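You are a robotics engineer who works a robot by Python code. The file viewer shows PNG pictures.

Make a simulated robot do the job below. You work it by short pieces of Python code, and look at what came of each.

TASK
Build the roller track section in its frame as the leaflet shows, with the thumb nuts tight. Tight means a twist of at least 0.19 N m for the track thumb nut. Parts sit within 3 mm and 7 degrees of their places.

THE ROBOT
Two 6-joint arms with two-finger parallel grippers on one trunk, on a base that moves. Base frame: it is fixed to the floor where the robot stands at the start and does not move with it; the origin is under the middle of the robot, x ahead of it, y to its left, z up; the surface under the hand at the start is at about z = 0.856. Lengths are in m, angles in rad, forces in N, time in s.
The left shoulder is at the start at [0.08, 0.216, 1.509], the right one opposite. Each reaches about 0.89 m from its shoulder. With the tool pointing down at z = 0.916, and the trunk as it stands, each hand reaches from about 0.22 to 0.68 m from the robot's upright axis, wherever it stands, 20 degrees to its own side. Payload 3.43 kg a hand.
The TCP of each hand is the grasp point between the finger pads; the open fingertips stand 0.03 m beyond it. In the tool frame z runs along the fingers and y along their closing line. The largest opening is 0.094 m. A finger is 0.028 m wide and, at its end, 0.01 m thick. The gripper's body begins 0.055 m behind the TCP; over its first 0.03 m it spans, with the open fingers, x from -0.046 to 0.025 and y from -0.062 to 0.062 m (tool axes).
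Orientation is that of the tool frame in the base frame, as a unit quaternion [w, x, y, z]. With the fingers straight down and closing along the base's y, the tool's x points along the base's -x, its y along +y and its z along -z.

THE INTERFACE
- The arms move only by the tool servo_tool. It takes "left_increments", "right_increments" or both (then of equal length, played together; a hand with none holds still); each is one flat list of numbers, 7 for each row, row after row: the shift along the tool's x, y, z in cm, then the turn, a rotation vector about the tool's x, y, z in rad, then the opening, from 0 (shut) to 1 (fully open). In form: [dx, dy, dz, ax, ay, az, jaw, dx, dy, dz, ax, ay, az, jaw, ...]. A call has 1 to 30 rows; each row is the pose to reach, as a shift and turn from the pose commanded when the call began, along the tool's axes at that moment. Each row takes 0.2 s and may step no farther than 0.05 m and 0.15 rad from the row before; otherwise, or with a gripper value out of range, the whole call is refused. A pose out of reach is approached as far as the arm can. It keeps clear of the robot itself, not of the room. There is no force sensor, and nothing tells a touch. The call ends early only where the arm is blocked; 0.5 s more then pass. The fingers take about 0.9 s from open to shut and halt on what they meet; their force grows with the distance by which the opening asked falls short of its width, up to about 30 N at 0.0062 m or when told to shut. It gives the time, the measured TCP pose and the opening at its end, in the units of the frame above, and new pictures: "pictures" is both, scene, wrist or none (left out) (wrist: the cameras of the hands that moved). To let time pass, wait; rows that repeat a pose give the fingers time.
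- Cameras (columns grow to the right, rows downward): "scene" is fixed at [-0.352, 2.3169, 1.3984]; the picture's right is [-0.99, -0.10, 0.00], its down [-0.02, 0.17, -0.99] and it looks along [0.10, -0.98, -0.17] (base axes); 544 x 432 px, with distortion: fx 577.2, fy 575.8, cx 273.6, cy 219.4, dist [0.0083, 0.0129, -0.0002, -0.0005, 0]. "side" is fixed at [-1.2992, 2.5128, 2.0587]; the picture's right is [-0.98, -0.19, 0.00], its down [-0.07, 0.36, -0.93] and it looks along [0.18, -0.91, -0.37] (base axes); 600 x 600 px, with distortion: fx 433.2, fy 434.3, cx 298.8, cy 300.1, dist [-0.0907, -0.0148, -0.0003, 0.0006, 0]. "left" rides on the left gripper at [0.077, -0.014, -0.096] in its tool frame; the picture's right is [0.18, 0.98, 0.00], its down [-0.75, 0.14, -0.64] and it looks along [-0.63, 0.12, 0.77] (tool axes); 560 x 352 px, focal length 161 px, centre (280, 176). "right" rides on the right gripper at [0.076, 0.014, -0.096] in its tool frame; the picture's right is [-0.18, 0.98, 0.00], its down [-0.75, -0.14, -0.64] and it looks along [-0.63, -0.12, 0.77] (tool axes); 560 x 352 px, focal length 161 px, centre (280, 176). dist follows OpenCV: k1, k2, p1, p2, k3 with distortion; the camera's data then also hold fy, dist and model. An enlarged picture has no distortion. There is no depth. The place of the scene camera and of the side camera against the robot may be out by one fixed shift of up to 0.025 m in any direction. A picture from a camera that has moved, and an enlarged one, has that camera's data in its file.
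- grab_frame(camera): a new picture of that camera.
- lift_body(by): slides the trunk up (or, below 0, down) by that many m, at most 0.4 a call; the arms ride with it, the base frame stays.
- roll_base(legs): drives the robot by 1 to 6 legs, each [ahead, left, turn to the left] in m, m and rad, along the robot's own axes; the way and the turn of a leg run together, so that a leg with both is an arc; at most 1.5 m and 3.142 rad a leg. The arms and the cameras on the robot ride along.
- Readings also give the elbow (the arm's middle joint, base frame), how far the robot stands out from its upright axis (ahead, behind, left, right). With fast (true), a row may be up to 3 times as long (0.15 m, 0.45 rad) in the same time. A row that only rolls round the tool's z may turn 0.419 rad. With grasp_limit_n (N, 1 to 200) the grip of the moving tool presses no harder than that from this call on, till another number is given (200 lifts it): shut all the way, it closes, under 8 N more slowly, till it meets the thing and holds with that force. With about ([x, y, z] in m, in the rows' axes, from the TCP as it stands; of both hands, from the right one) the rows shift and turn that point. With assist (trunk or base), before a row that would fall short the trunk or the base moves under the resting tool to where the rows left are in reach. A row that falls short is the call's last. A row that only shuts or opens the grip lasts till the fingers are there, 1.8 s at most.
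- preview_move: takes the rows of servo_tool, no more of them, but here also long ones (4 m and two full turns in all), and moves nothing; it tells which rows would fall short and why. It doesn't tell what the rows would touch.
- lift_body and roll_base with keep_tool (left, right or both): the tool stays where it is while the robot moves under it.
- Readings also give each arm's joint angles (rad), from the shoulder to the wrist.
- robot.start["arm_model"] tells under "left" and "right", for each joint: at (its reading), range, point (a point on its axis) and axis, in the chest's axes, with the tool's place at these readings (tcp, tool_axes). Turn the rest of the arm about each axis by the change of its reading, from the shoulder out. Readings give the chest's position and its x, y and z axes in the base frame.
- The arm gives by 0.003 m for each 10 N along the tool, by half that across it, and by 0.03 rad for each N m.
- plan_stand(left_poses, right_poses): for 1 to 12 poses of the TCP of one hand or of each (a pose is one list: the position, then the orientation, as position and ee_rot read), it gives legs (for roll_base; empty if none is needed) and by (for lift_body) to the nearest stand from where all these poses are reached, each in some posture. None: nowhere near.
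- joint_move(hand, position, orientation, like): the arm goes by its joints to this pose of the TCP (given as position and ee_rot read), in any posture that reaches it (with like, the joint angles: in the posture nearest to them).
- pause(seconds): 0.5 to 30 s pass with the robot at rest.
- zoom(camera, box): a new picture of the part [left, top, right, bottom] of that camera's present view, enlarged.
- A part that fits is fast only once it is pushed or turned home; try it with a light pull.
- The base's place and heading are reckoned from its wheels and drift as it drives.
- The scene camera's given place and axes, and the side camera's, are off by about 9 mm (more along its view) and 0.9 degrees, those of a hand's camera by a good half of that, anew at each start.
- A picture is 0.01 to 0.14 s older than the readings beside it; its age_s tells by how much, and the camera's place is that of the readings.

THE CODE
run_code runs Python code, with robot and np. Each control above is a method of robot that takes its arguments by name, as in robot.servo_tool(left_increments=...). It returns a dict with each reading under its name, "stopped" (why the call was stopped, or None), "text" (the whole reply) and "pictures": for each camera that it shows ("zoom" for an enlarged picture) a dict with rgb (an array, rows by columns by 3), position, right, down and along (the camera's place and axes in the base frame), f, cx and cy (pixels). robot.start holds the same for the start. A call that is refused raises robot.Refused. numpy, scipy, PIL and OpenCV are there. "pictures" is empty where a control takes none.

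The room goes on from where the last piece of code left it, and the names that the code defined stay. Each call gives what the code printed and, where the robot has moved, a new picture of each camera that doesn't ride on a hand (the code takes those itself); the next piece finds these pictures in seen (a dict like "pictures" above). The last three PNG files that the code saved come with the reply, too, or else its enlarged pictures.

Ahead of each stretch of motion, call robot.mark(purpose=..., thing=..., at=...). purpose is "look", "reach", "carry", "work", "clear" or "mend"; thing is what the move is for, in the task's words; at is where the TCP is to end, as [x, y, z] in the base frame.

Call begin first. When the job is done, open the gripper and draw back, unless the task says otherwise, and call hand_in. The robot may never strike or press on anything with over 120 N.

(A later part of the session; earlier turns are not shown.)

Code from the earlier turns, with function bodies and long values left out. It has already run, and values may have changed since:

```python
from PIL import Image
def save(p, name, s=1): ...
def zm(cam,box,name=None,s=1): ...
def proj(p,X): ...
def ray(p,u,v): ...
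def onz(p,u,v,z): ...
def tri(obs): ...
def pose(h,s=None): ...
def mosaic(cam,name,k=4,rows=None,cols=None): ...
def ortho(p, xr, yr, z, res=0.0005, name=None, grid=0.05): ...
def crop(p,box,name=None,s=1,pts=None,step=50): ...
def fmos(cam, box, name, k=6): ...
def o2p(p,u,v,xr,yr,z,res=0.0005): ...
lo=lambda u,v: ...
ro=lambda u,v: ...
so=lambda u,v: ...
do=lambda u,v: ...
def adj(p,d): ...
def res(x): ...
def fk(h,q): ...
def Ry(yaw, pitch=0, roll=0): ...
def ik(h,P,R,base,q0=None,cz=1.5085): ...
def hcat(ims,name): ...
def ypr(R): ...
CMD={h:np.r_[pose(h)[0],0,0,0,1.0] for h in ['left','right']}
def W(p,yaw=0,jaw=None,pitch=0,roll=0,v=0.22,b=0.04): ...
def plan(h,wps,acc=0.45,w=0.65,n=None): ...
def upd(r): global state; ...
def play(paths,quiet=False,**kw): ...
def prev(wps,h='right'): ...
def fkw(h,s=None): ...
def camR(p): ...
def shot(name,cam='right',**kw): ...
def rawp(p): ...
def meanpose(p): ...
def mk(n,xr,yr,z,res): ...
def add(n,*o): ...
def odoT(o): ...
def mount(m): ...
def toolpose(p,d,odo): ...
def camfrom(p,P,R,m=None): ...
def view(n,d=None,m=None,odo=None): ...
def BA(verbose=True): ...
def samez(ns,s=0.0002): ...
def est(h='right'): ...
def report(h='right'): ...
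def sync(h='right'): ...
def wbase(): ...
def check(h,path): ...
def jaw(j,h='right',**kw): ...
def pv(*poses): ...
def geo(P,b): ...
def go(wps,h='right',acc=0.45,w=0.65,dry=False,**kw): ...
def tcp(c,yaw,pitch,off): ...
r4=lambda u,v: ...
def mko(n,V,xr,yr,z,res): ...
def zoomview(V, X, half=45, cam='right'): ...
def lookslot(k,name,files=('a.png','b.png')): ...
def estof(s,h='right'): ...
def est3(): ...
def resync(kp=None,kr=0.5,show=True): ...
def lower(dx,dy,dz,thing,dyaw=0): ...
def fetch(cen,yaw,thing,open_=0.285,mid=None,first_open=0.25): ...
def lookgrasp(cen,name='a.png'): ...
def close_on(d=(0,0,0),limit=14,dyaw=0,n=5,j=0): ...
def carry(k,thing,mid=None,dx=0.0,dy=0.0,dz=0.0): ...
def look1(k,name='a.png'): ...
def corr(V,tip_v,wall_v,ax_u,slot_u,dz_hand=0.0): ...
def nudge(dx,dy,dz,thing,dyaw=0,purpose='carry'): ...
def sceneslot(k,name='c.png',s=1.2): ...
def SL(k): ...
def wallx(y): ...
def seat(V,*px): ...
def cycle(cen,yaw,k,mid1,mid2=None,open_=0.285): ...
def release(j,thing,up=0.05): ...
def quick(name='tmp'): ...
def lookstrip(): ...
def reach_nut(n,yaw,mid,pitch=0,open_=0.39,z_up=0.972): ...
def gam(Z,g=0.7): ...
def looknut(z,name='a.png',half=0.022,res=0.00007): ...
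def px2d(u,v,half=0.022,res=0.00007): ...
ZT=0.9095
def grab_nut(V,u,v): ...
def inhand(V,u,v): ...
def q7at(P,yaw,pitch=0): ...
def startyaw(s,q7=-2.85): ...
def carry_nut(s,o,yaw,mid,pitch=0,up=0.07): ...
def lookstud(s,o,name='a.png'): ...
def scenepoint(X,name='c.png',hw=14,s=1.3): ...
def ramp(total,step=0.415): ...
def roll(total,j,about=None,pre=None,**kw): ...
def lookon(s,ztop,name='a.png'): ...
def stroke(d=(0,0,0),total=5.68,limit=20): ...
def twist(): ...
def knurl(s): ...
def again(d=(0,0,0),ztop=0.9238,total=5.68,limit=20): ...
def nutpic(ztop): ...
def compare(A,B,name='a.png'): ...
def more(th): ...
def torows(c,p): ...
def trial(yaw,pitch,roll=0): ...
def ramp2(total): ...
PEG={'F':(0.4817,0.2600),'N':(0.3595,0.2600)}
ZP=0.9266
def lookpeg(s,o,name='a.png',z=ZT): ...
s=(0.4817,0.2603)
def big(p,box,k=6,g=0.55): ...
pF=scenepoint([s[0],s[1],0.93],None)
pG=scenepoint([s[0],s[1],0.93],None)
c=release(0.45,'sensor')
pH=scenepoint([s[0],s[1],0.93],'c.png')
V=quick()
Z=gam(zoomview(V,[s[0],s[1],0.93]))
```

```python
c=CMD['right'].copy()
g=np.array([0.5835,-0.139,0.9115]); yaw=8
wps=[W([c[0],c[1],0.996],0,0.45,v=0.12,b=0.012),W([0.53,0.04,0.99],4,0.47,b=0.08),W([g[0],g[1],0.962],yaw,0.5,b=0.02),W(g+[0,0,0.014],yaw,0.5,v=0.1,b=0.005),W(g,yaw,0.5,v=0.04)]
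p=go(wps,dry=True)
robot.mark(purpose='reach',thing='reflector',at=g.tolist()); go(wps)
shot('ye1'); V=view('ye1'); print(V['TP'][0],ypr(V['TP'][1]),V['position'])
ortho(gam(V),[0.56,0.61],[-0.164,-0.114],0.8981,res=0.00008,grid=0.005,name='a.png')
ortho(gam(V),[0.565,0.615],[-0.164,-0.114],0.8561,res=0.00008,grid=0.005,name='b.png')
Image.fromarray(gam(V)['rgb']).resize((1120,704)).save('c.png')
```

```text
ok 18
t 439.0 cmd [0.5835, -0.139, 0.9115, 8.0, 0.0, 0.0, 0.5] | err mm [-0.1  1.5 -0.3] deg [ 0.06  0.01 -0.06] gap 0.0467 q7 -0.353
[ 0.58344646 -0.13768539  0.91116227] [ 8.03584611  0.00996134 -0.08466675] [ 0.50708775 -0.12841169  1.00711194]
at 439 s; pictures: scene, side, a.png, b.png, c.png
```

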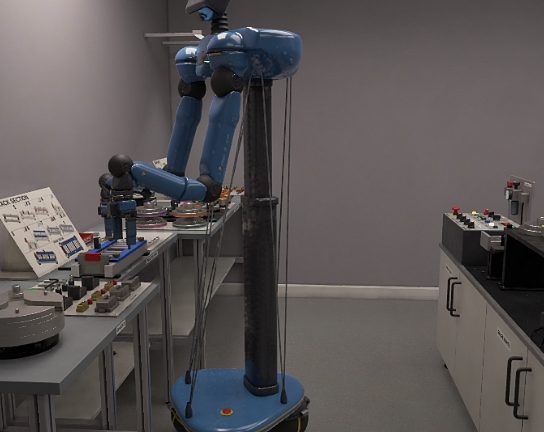

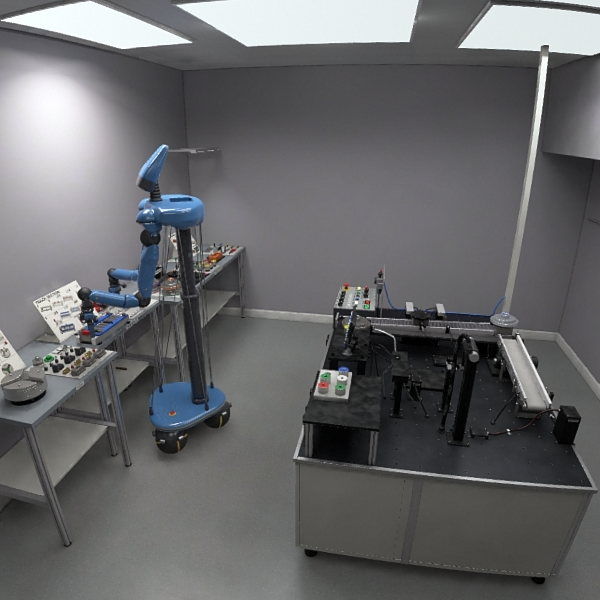

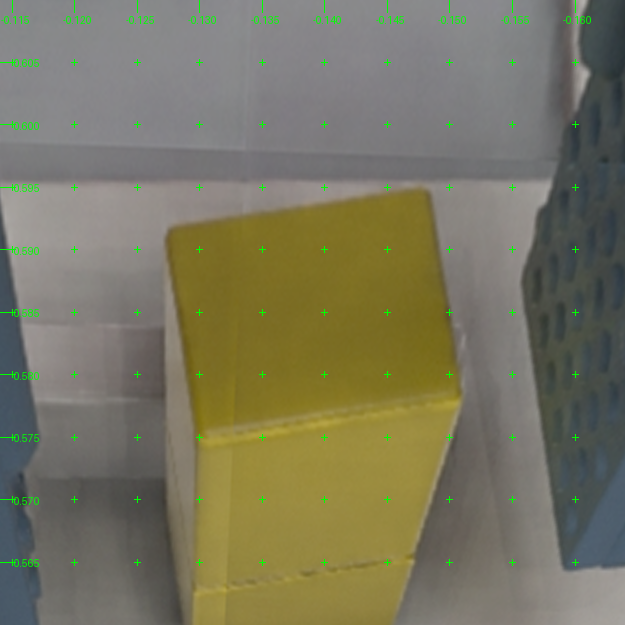

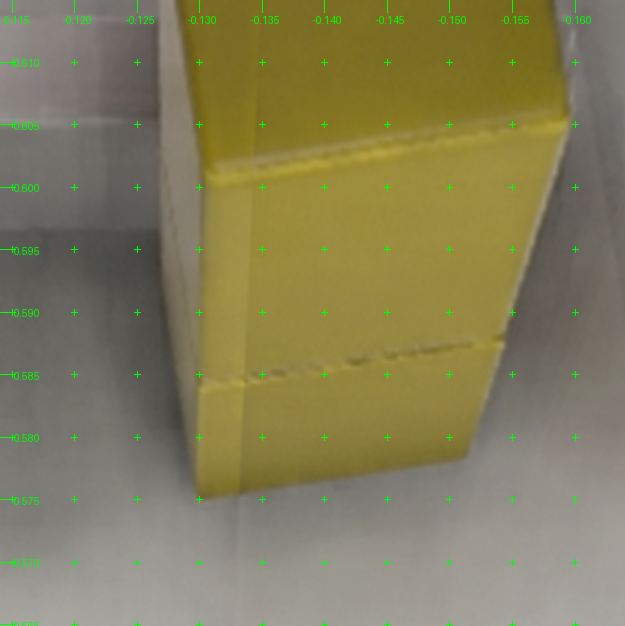

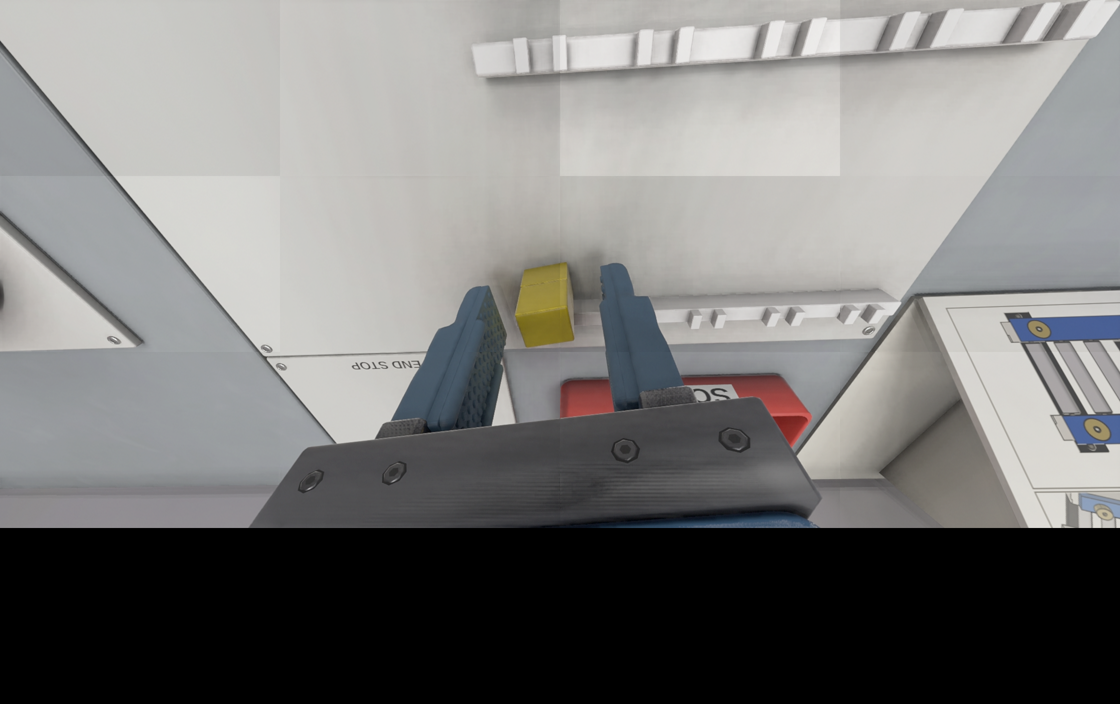

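```python
resync(kp=1,kr=0.5)
robot.mark(purpose='reach',thing='reflector',at=[0.5855,-0.1392,0.911])
close_on((0.0018,-0.0014,-0.0005),limit=20,dyaw=0.9,n=6)
shot('ye2'); V=view('ye2'); print(V['TP'][0],ypr(V['TP'][1]),V['position'])
ortho(gam(V),[0.565,0.615],[-0.164,-0.114],0.8561,res=0.00008,grid=0.005,name='b.png')
```

```text
resync [-0.1  1.3 -0.3] [ 0.04  0.01 -0.08]
t 440.7 cmd [0.5852, -0.1391, 0.9107, 8.9183, 0.0045, -0.0381, 0.0] | err mm [-0.  -0.8  0.9] deg [-0.09  0.03 -0.04] gap 0.0214 q7 -0.37
[ 0.58456587 -0.139862    0.91107161] [ 8.82283033  0.02163622 -0.07303931] [ 0.50807066 -0.13166022  1.00701016]
at 441 s; pictures: scene, side, b.png
```

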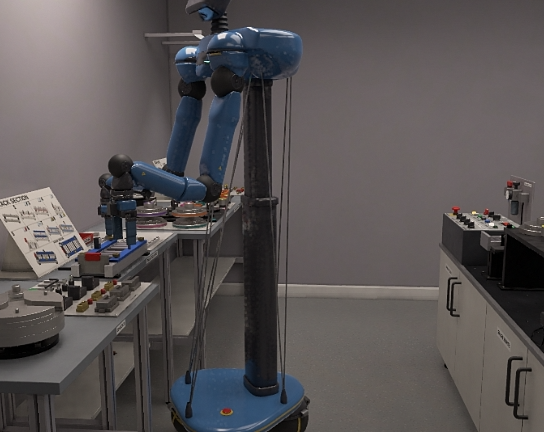

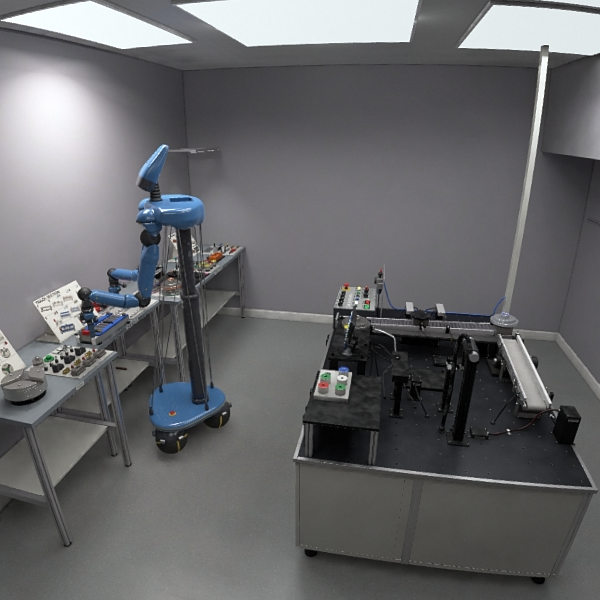

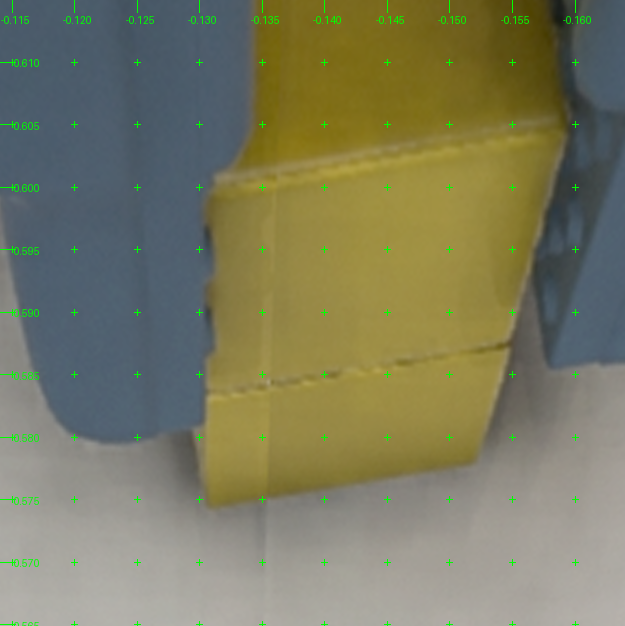

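```python
P,R=V['TP']; o=R.T@(np.array([0.5851,-0.1400,0.8561])-P); print(np.round(o*1e3,2))
s=PEG['N']; c=CMD['right'].copy(); h=tcp([s[0],s[1],ZP+0.007],0,0,o)
wps=[W(c[:3]+[-0.002,0,0.065],c[3],0,v=0.15,b=0.03),W([0.475,0.05,1.003],4,0,b=0.06),W(h+[0,0,0.015],0,0,b=0.012),W(h,0,0,v=0.03)]
p=go(wps,dry=True)
robot.mark(purpose='carry',thing='reflector',at=h.tolist()); go(wps)
V=lookpeg(s,o); p=scenepoint([s[0],s[1],0.93],'c.png')
```

```text
[-0.49 -0.15 54.97]
ok 17
t 444.5 cmd [0.359, 0.2601, 0.9886, 0.0, 0.0, 0.0, 0.0] | err mm [-1.3 -1.7  1.3] deg [-0.09 -0.08  0.23] gap 0.0211 q7 1.038
cam [0.2834 0.278  1.0861] tcp [0.3575 0.2586 0.9899] [-0.1  -0.06  0.26]
block foot [0.3579 0.2587 0.9349]
at 445 s; pictures: scene, side, a.png, c.png
```

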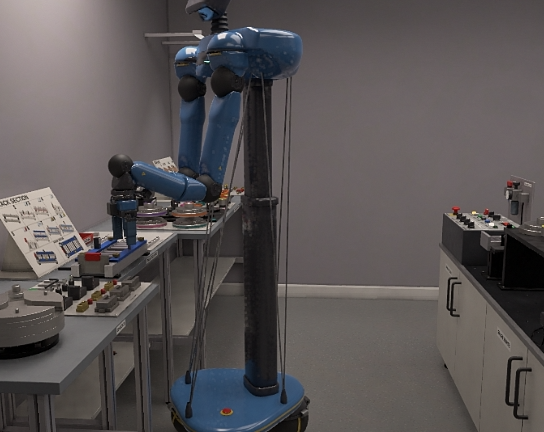

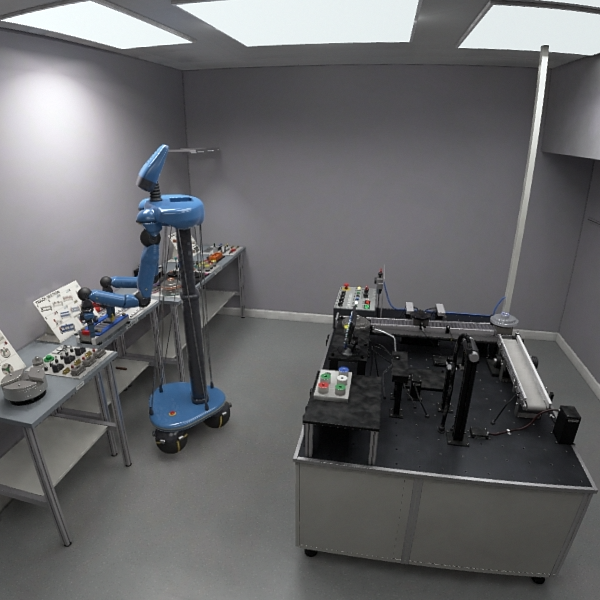

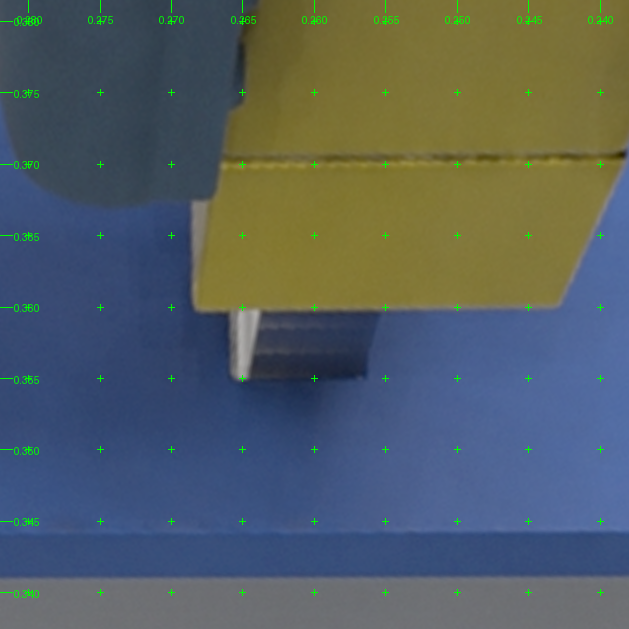

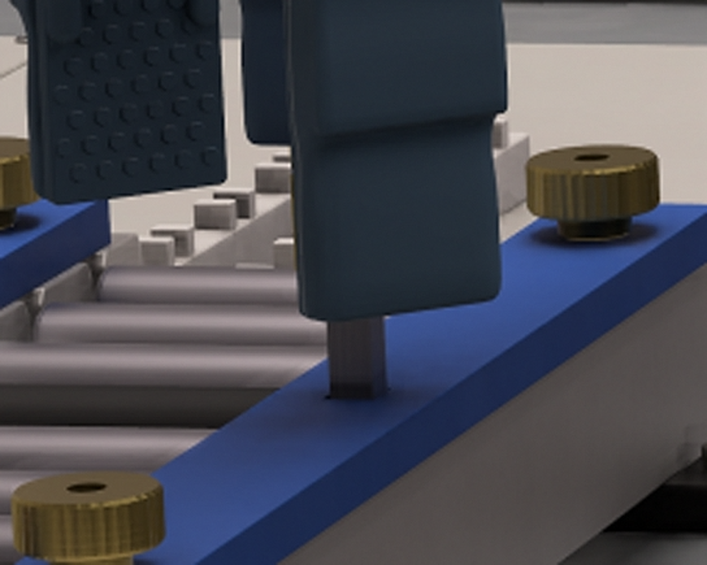

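```python
s=(0.3594,0.2605)
nudge(1.4,1.6,-5.5,'reflector',dyaw=-0.6)
V=lookpeg(s,o)
```

```text
t 445.5 cmd [0.3604, 0.2617, 0.9831, -0.6, 0.0, 0.0, 0.0] | err mm [-1.3 -1.   1.1] deg [ 0.02 -0.07  0.2 ] gap 0.0211 q7 1.047
cam [0.2851 0.2812 1.0798] tcp [0.3591 0.2611 0.9836] [-0.59 -0.04  0.24]
block foot [0.3596 0.2612 0.9286]
at 446 s; pictures: scene, side, a.png
```

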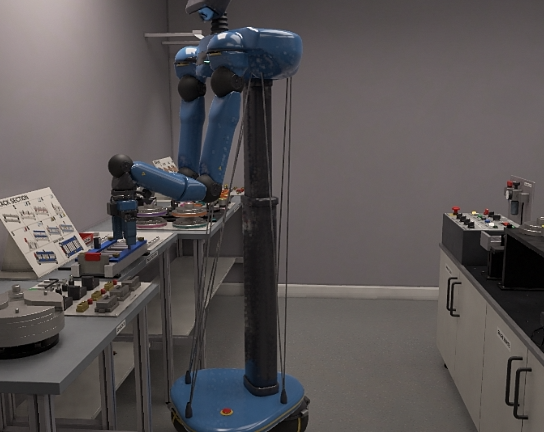

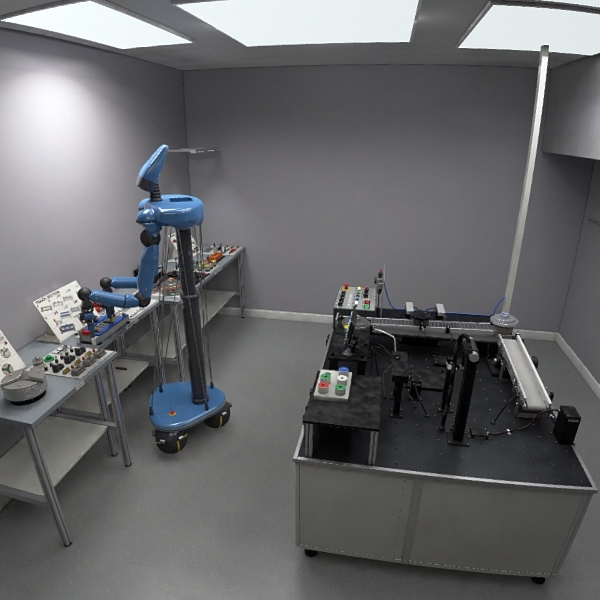

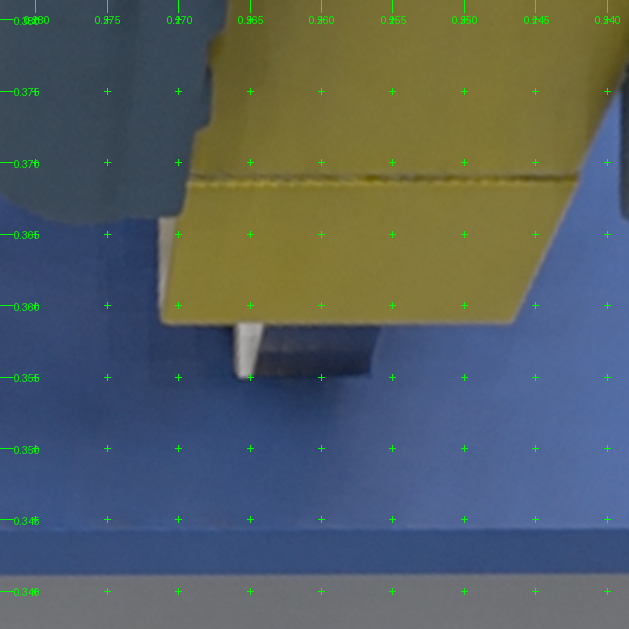

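```python
c=CMD['right'].copy(); e=c[:3]+[0,-0.0003,-0.0075]
robot.mark(purpose='carry',thing='reflector',at=[c[0],c[1],0.9645])
go([W(e,c[3],0,v=0.018)])
P,R=est3(); N=P+R@o; print('foot',N); ez=P[2]-e[2]
if N[2]<0.9235:
    zn=0.9095+0.055-ez; print('neutral',zn)
    robot.mark(purpose='work',thing='reflector',at=[c[0],c[1],0.9645])
    go([W(np.r_[e[:2],zn-0.0125],c[3],0,v=0.025)],grasp_limit_n=200)
V=lookpeg(s,o); pA=scenepoint([s[0],s[1],0.93],'c.png')
```

```text
t 446.4 cmd [0.3604, 0.2614, 0.9756, -0.6, 0.0, 0.0, 0.0] | err mm [-1.5 -1.9  1.5] deg [ 0.01 -0.    0.16] gap 0.0211 q7 1.047
foot [0.35882127 0.25979481 0.92235918]
neutral 0.9627406273054305
t 448.0 cmd [0.3604, 0.2614, 0.9502, -0.6, 0.0, 0.0, 0.0] | err mm [-2.4 -1.6 13.6] deg [0.13 0.4  0.44] gap 0.0212 q7 1.044
cam [0.2832 0.2798 1.0592] tcp [0.358  0.2601 0.9636] [-0.5   0.39  0.39]
block foot [0.3588 0.2603 0.9086]
at 448 s; pictures: scene, side, a.png, c.png
```

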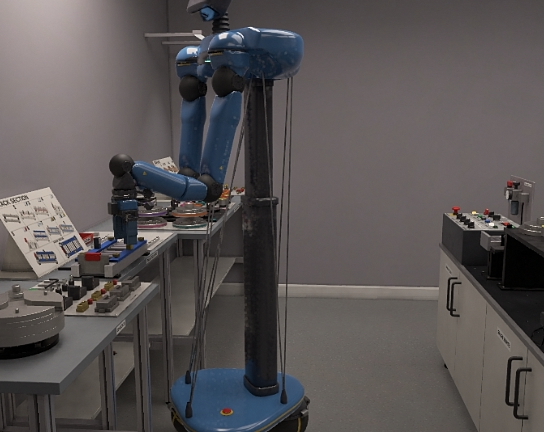

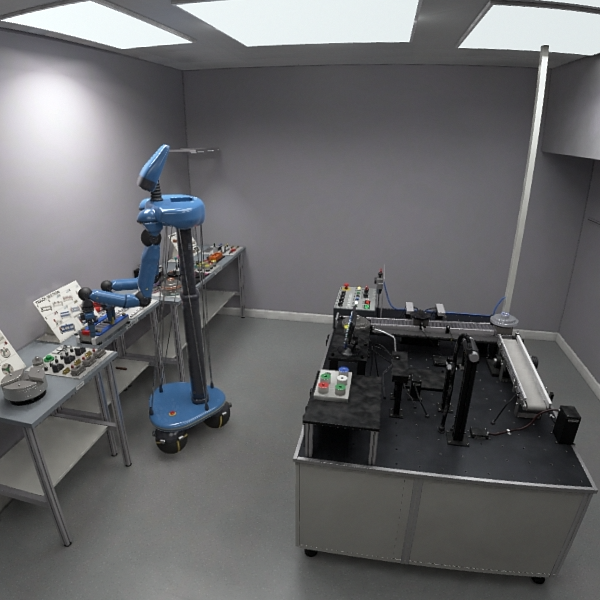

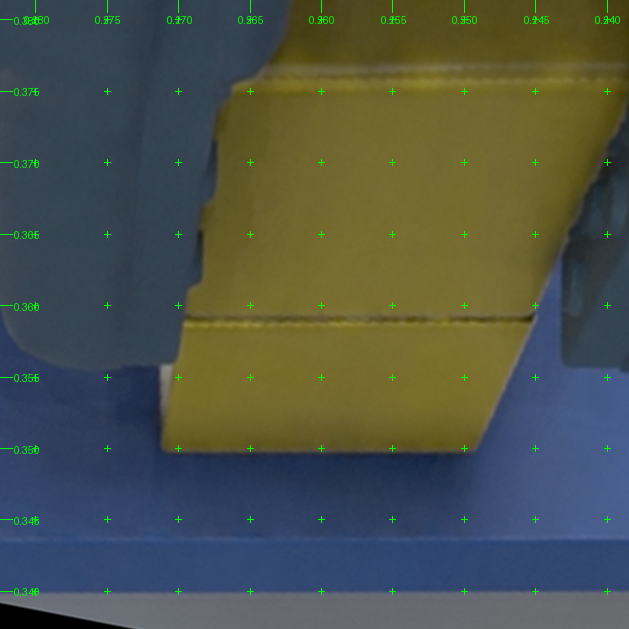

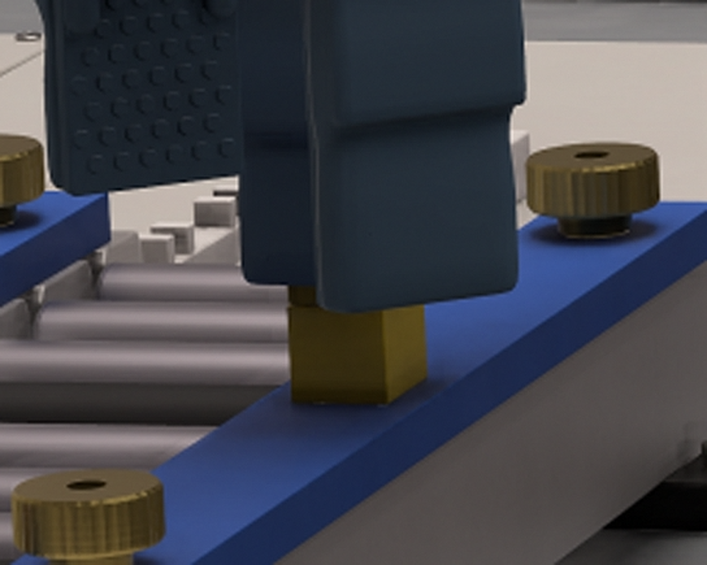

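```python
c=CMD['right'].copy()
robot.mark(purpose='work',thing='reflector',at=[c[0],c[1],0.9645])
go([W(np.r_[c[:2],0.9648],c[3],0,v=0.022)])
pB=scenepoint([s[0],s[1],0.93],None)
hcat([big(pA,[205,230,350,350],4),big(pB,[205,230,350,350],4)],'a.png')
```

```text
t 449.2 cmd [0.3604, 0.2614, 0.9648, -0.6, 0.0, 0.0, 0.0] | err mm [-0.9 -1.5  2. ] deg [ 0.01 -0.05  0.22] gap 0.0208 q7 1.045
at 449 s; pictures: scene, side, a.png
```

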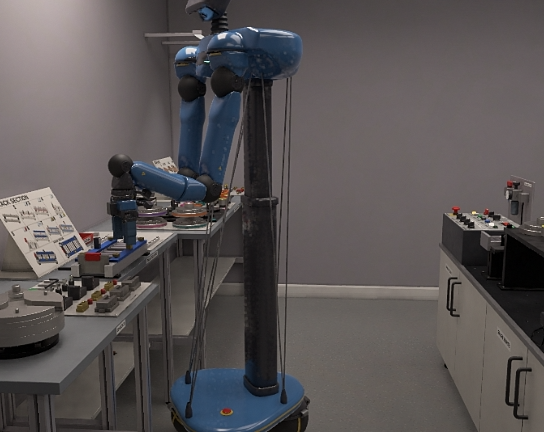

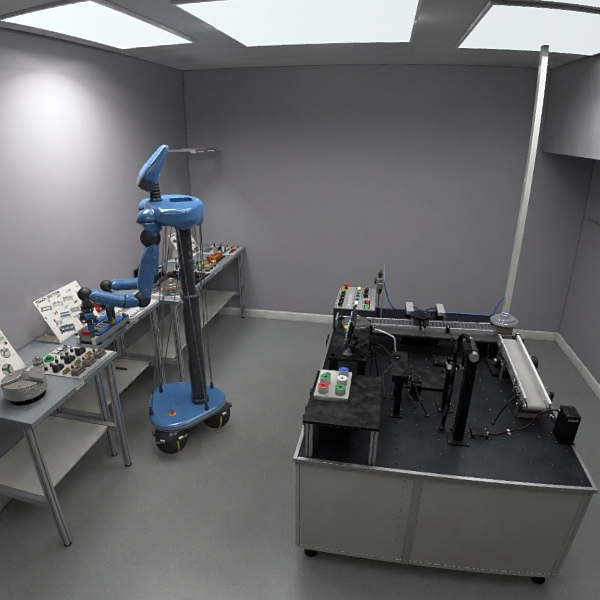

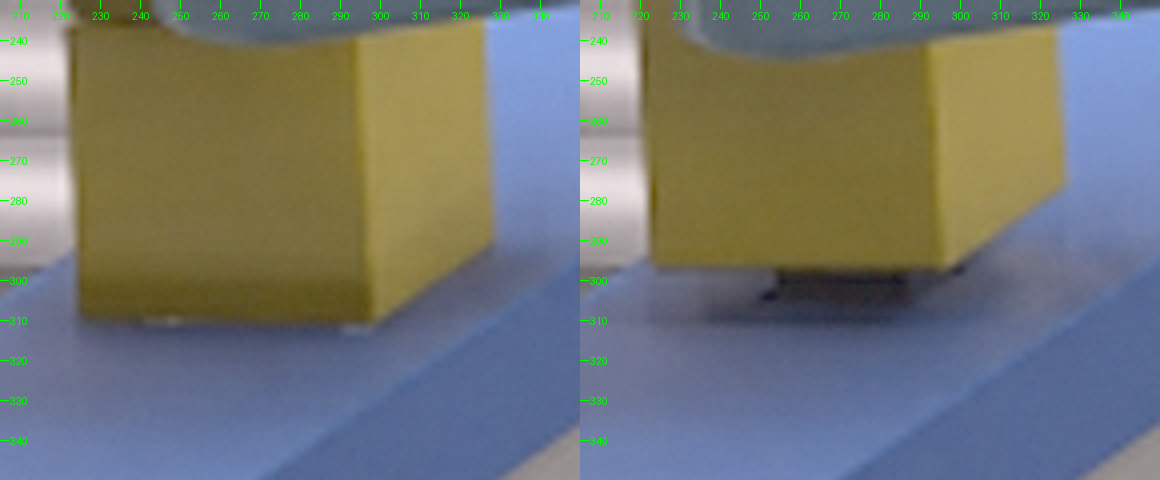

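```python
c=CMD['right'].copy()
robot.mark(purpose='work',thing='reflector',at=[c[0],c[1],0.964])
go([W(np.r_[c[:2],0.9783],c[3],0,v=0.04)])
go([W(np.r_[c[:2],0.975],c[3],0,v=0.02,b=0.001),W(np.r_[c[:2],0.9605],c[3],0,v=0.03)],grasp_limit_n=200)
P,R=est3(); N=P+R@o; print('foot',N); assert N[2]<0.912
go([W(np.r_[c[:2],0.949],c[3],0,v=0.03)])
go([W(np.r_[c[:2],0.9605],c[3],0,v=0.03)])
c=release(0.45,'reflector')
pH=scenepoint([s[0],s[1],0.93],None); big(pH,[205,230,350,350],4).save('b.png')
V=quick(); Z=gam(zoomview(V,[s[0],s[1],0.93])); ortho(Z,[s[0]-0.022,s[0]+0.022],[s[1]-0.022,s[1]+0.022],ZT,name='a.png',res=0.00007,grid=0.005)
```

```text
t 450.2 cmd [0.3604, 0.2614, 0.9783, -0.6, 0.0, 0.0, 0.0] | err mm [-0.1 -2.1  2.3] deg [ 0.04 -0.03  0.27] gap 0.0208 q7 1.044
t 451.3 cmd [0.3604, 0.2614, 0.9605, -0.6, 0.0, 0.0, 0.0] | err mm [-1.8 -1.2  2.8] deg [0.01 0.   0.22] gap 0.0208 q7 1.047
foot [0.35915241 0.26035259 0.90839481]
t 452.1 cmd [0.3604, 0.2614, 0.949, -0.6, 0.0, 0.0, 0.0] | err mm [-2.4 -1.2 14.2] deg [0.04 0.3  0.23] gap 0.0208 q7 1.045
t 453.0 cmd [0.3604, 0.2614, 0.9605, -0.6, 0.0, 0.0, 0.0] | err mm [-2.  -1.4  2.5] deg [-0.01 -0.    0.33] gap 0.0208 q7 1.044
t 453.8 cmd [0.3604, 0.2614, 0.9605, -0.6, 0.0, 0.0, 0.45] | err mm [-1.2 -2.6  2.5] deg [ 0.04  0.12 -0.12] gap 0.0418 q7 1.045
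resync [-0.9 -2.2  2.4] [ 0.05  0.12 -0.12]
cam [0.2852 0.2799 1.0587] tcp [0.3595 0.2593 0.9629] [-0.55  0.12 -0.12]
at 454 s; pictures: scene, side, b.png, a.png
```

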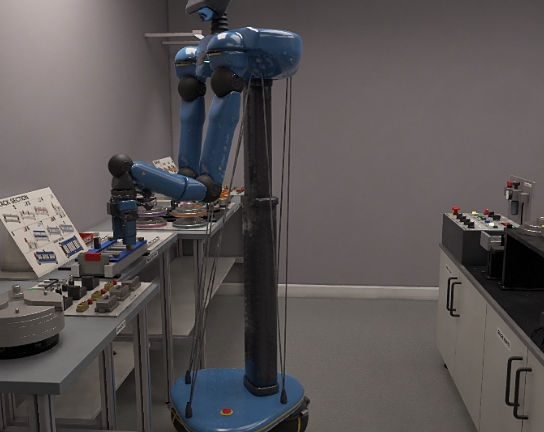

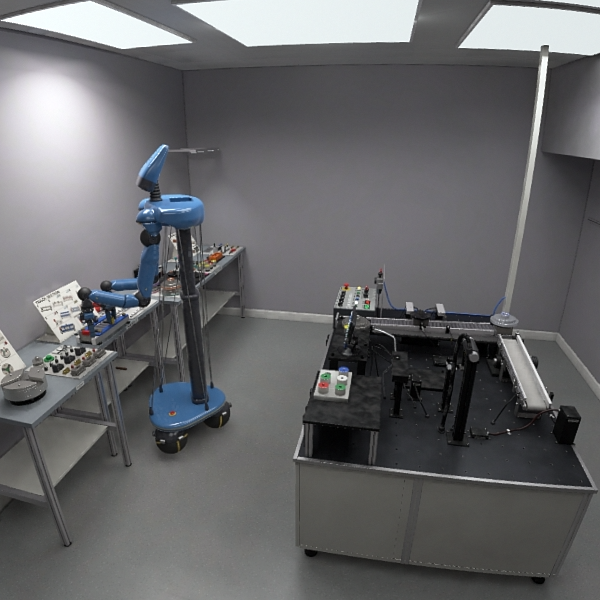

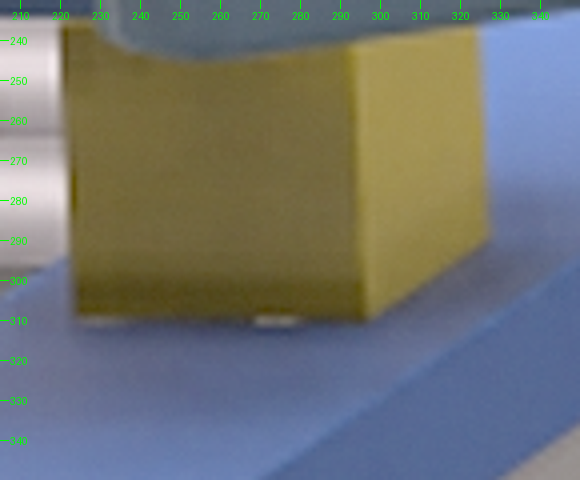

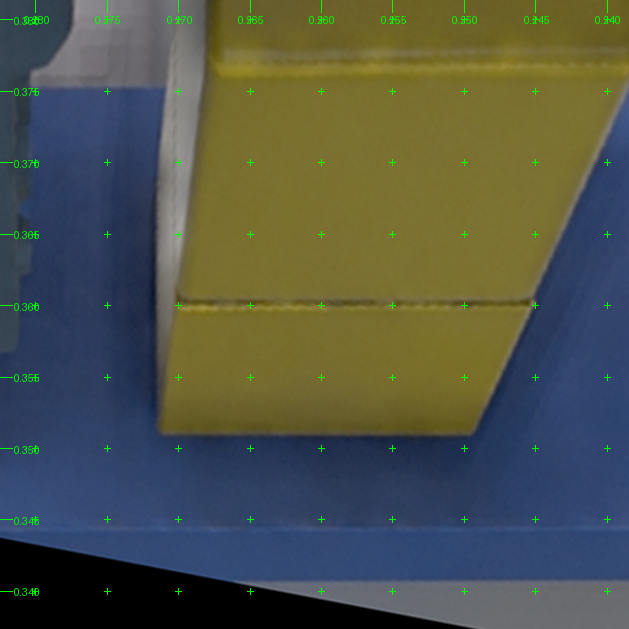

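```python
c=CMD['right'].copy()
e=[0.30,0.25,1.08]
wps=[W([c[0],c[1],1.005],c[3],0.45,v=0.12,b=0.012),W(e,10,1.0,25,v=0.18)]
p=go(wps,dry=True)
robot.mark(purpose='clear',thing='reflector',at=e); go(wps)
shot('fin'); V=view('fin')
ortho(gam(V),[0.32,0.53],[0.05,0.48],ZT,res=0.00035,grid=0.05,name='a.png')
Image.fromarray(gam(V)['rgb']).resize((1400,880)).rotate(180).save('b.png')
zm('scene',[68,226,156,284],'c.png',2)
```

```text
ok 8
t 455.8 cmd [0.3, 0.25, 1.08, 10.0, 25.0, 0.0, 1.0] | err mm [-1.3 -0.5  0.8] deg [0.14 0.13 0.08] gap 0.0937 q7 1.077
at 456 s; pictures: scene, side, a.png, b.png, c.png
```

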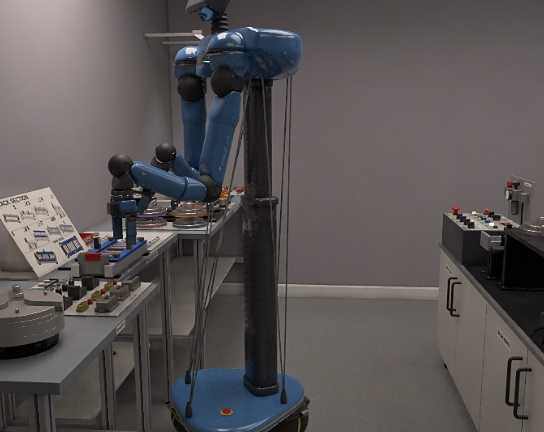

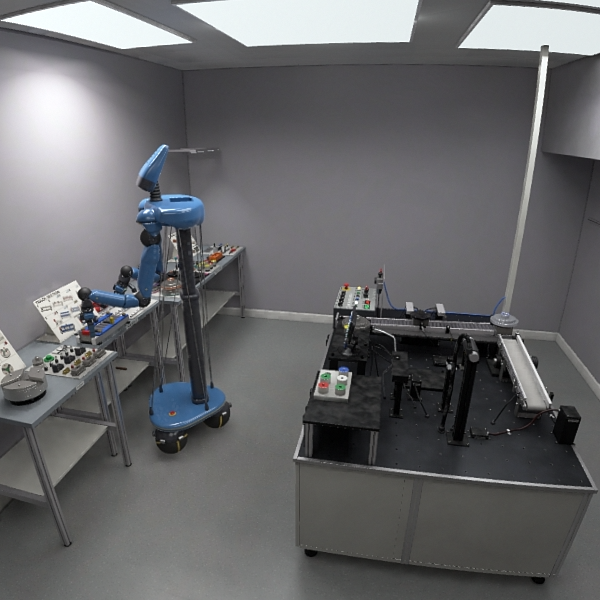

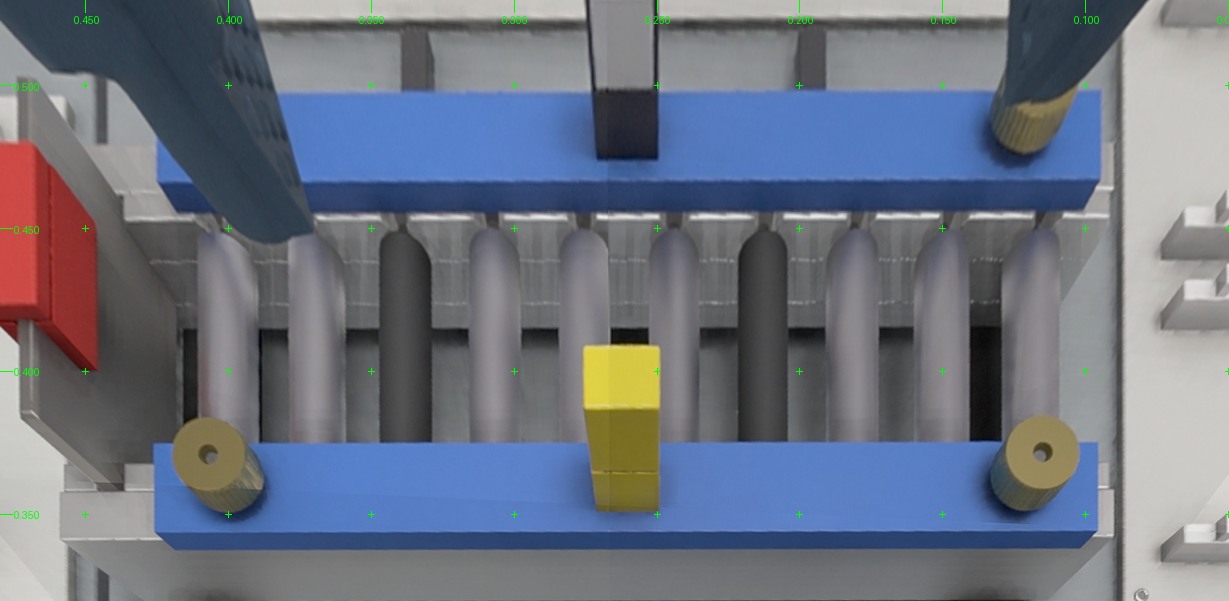

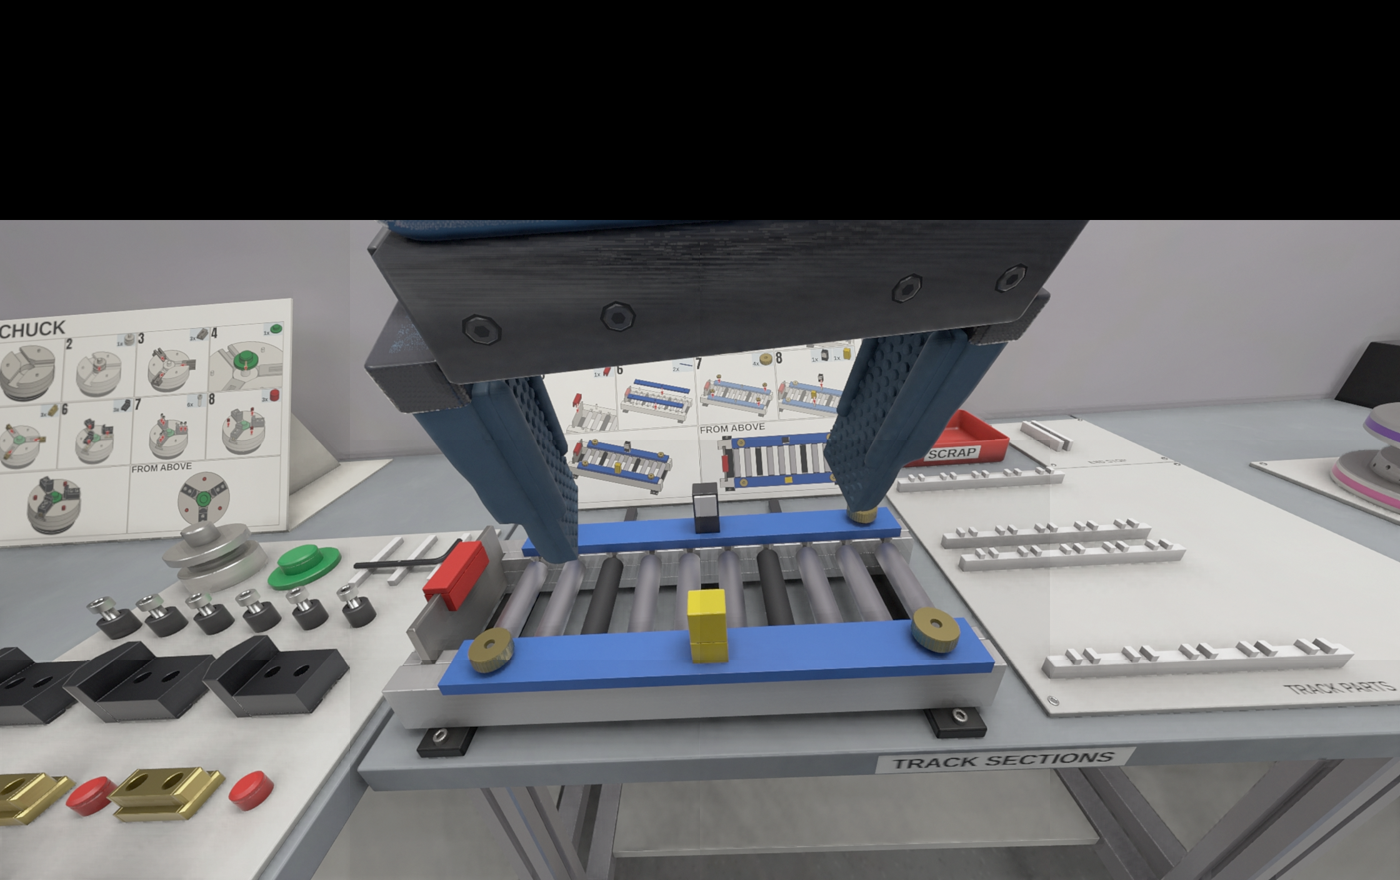

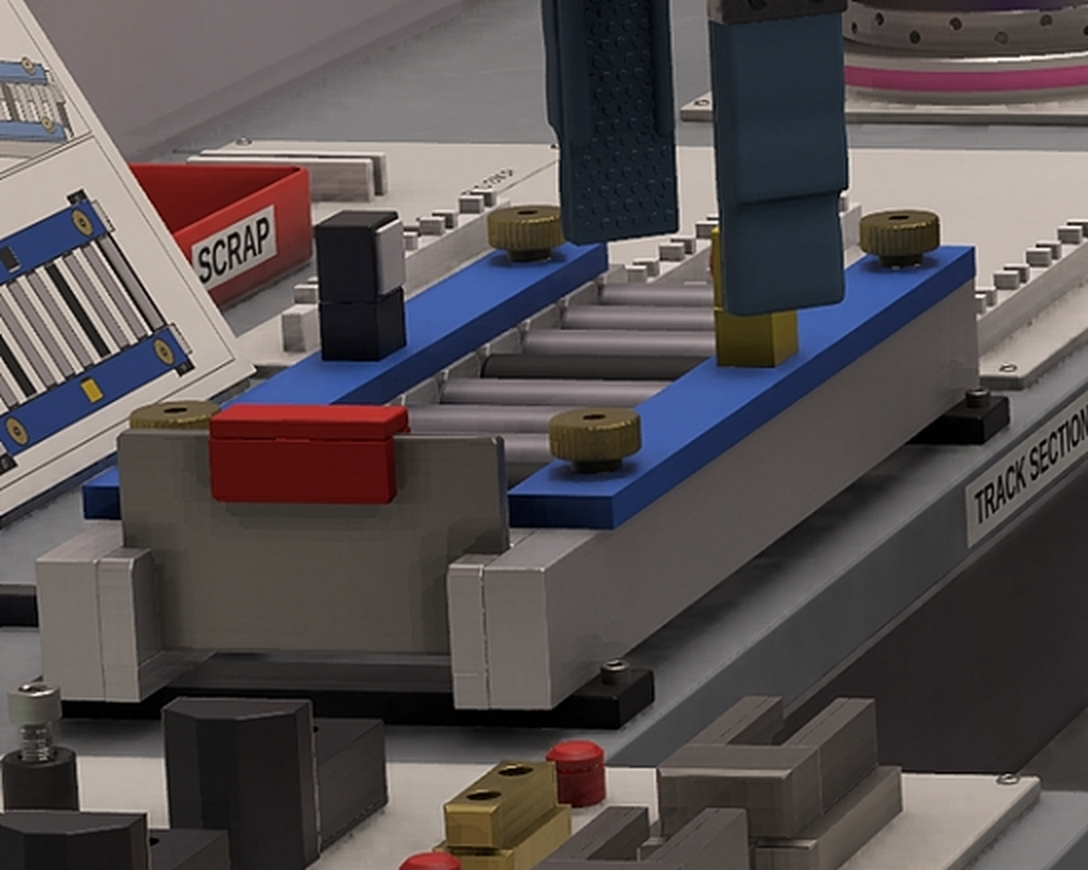

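```python
from PIL import ImageOps
def zr(box,name,s=2.2):
    r=robot.zoom(camera='right',box=box)['pictures']['zoom']['rgb']; im=Image.fromarray(r).rotate(180); im=im.resize((int(im.width*s),int(im.height*s)),Image.BICUBIC); im.save(name)
zr([222,148,336,184],'a.png',2.6)
zr([280,150,336,184],'b.png',2)
zr([325,78,400,148],'c.png',2)
```

```text
at 456 s; pictures: a.png, b.png, c.png
```

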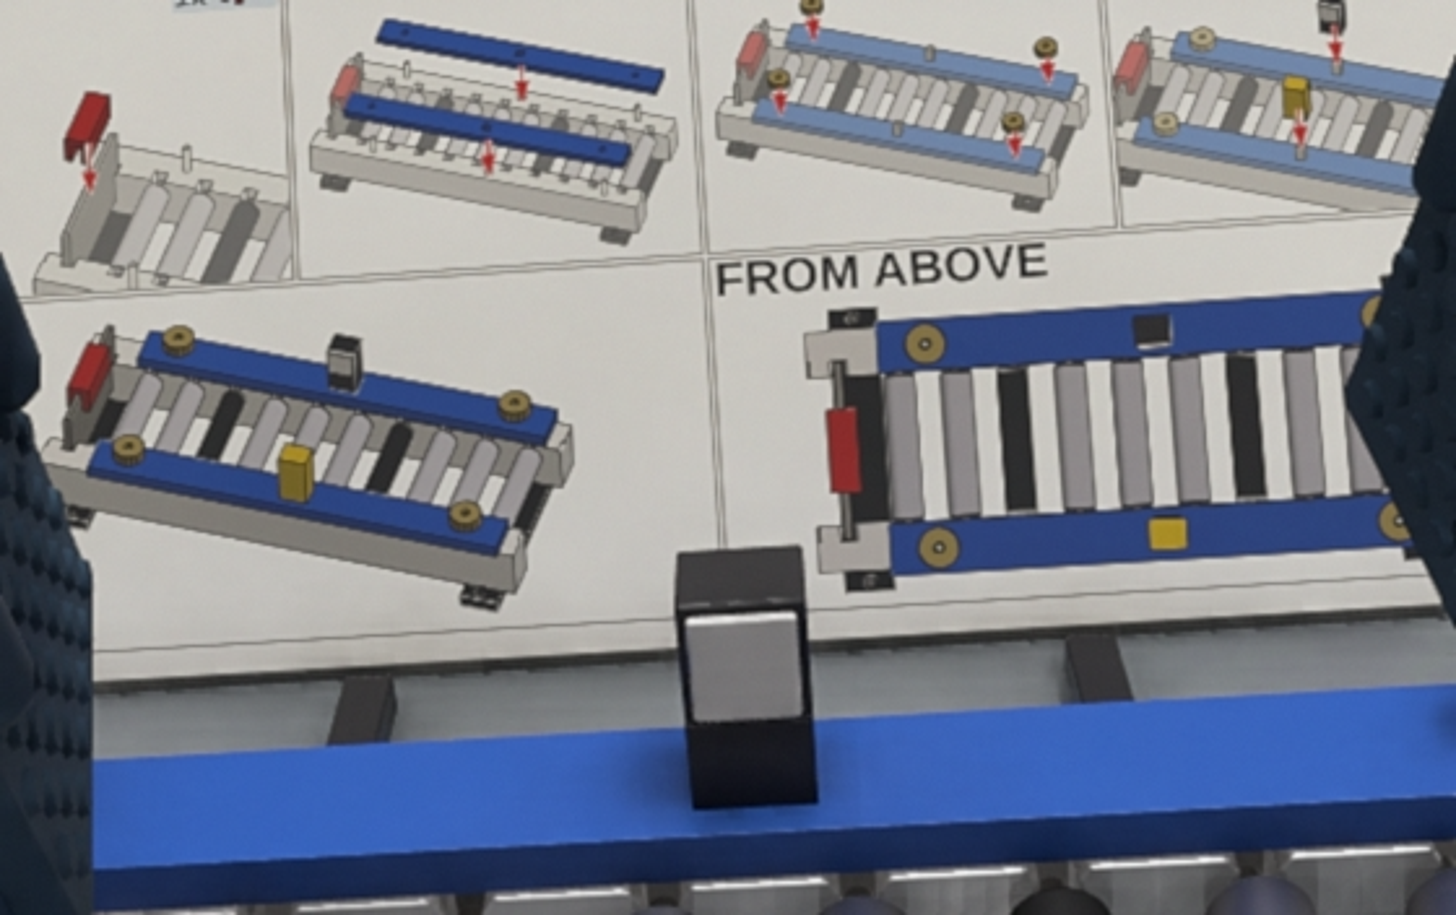

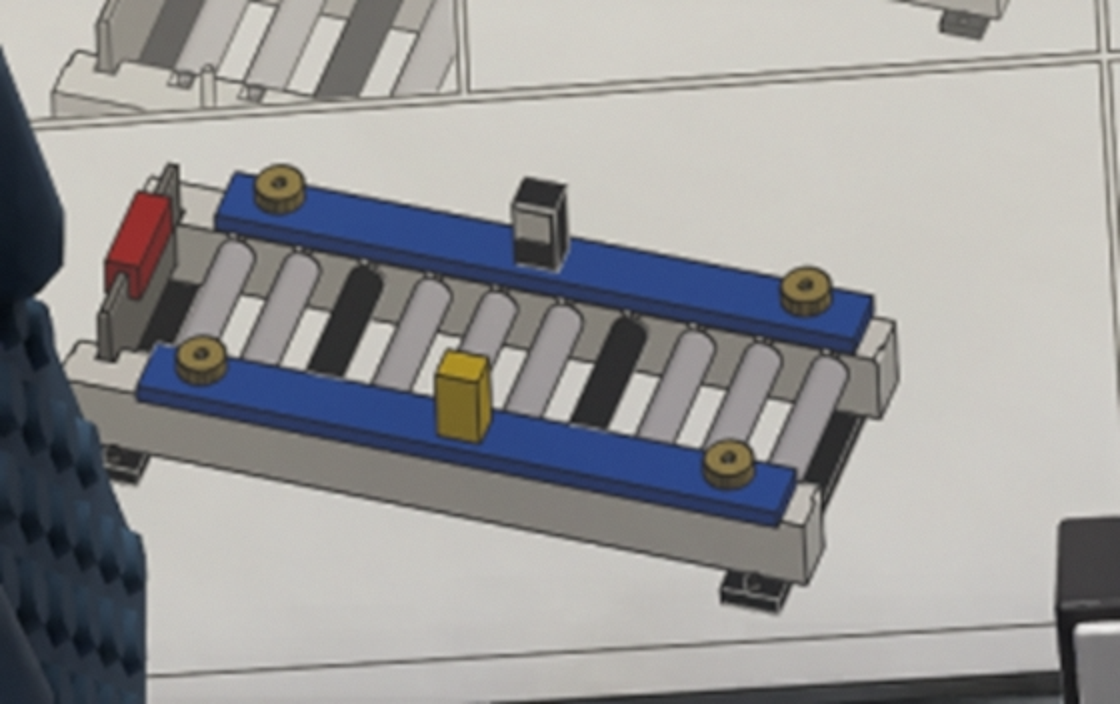

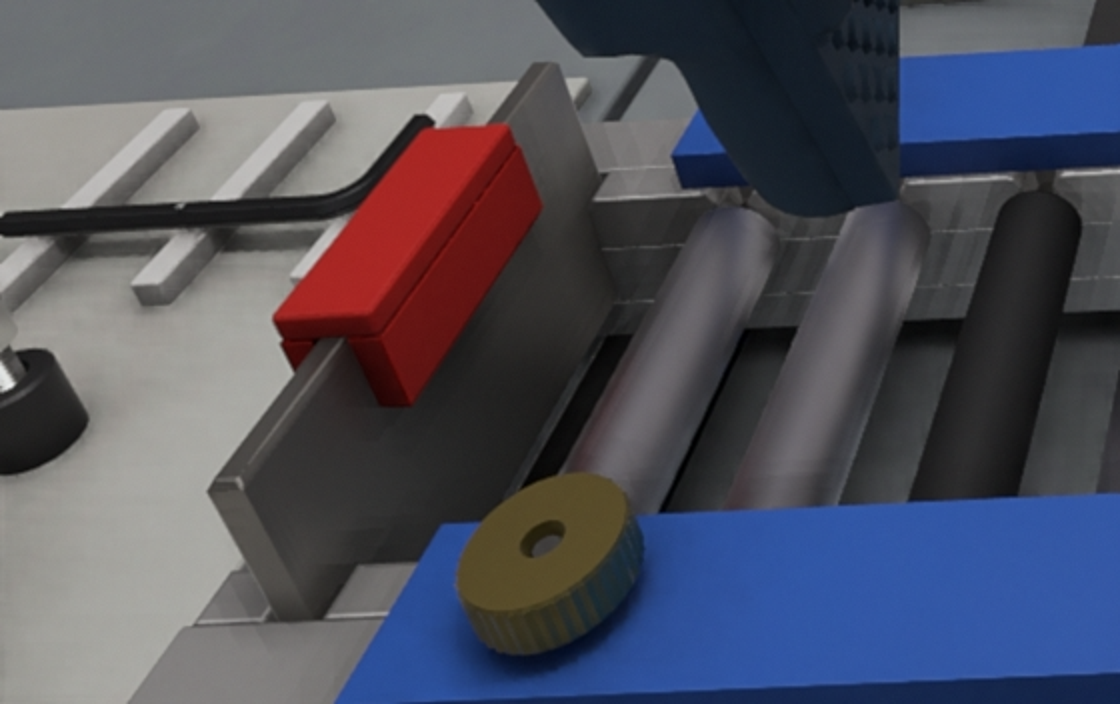

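Request:
hand_in()

```text
Handed in.
```

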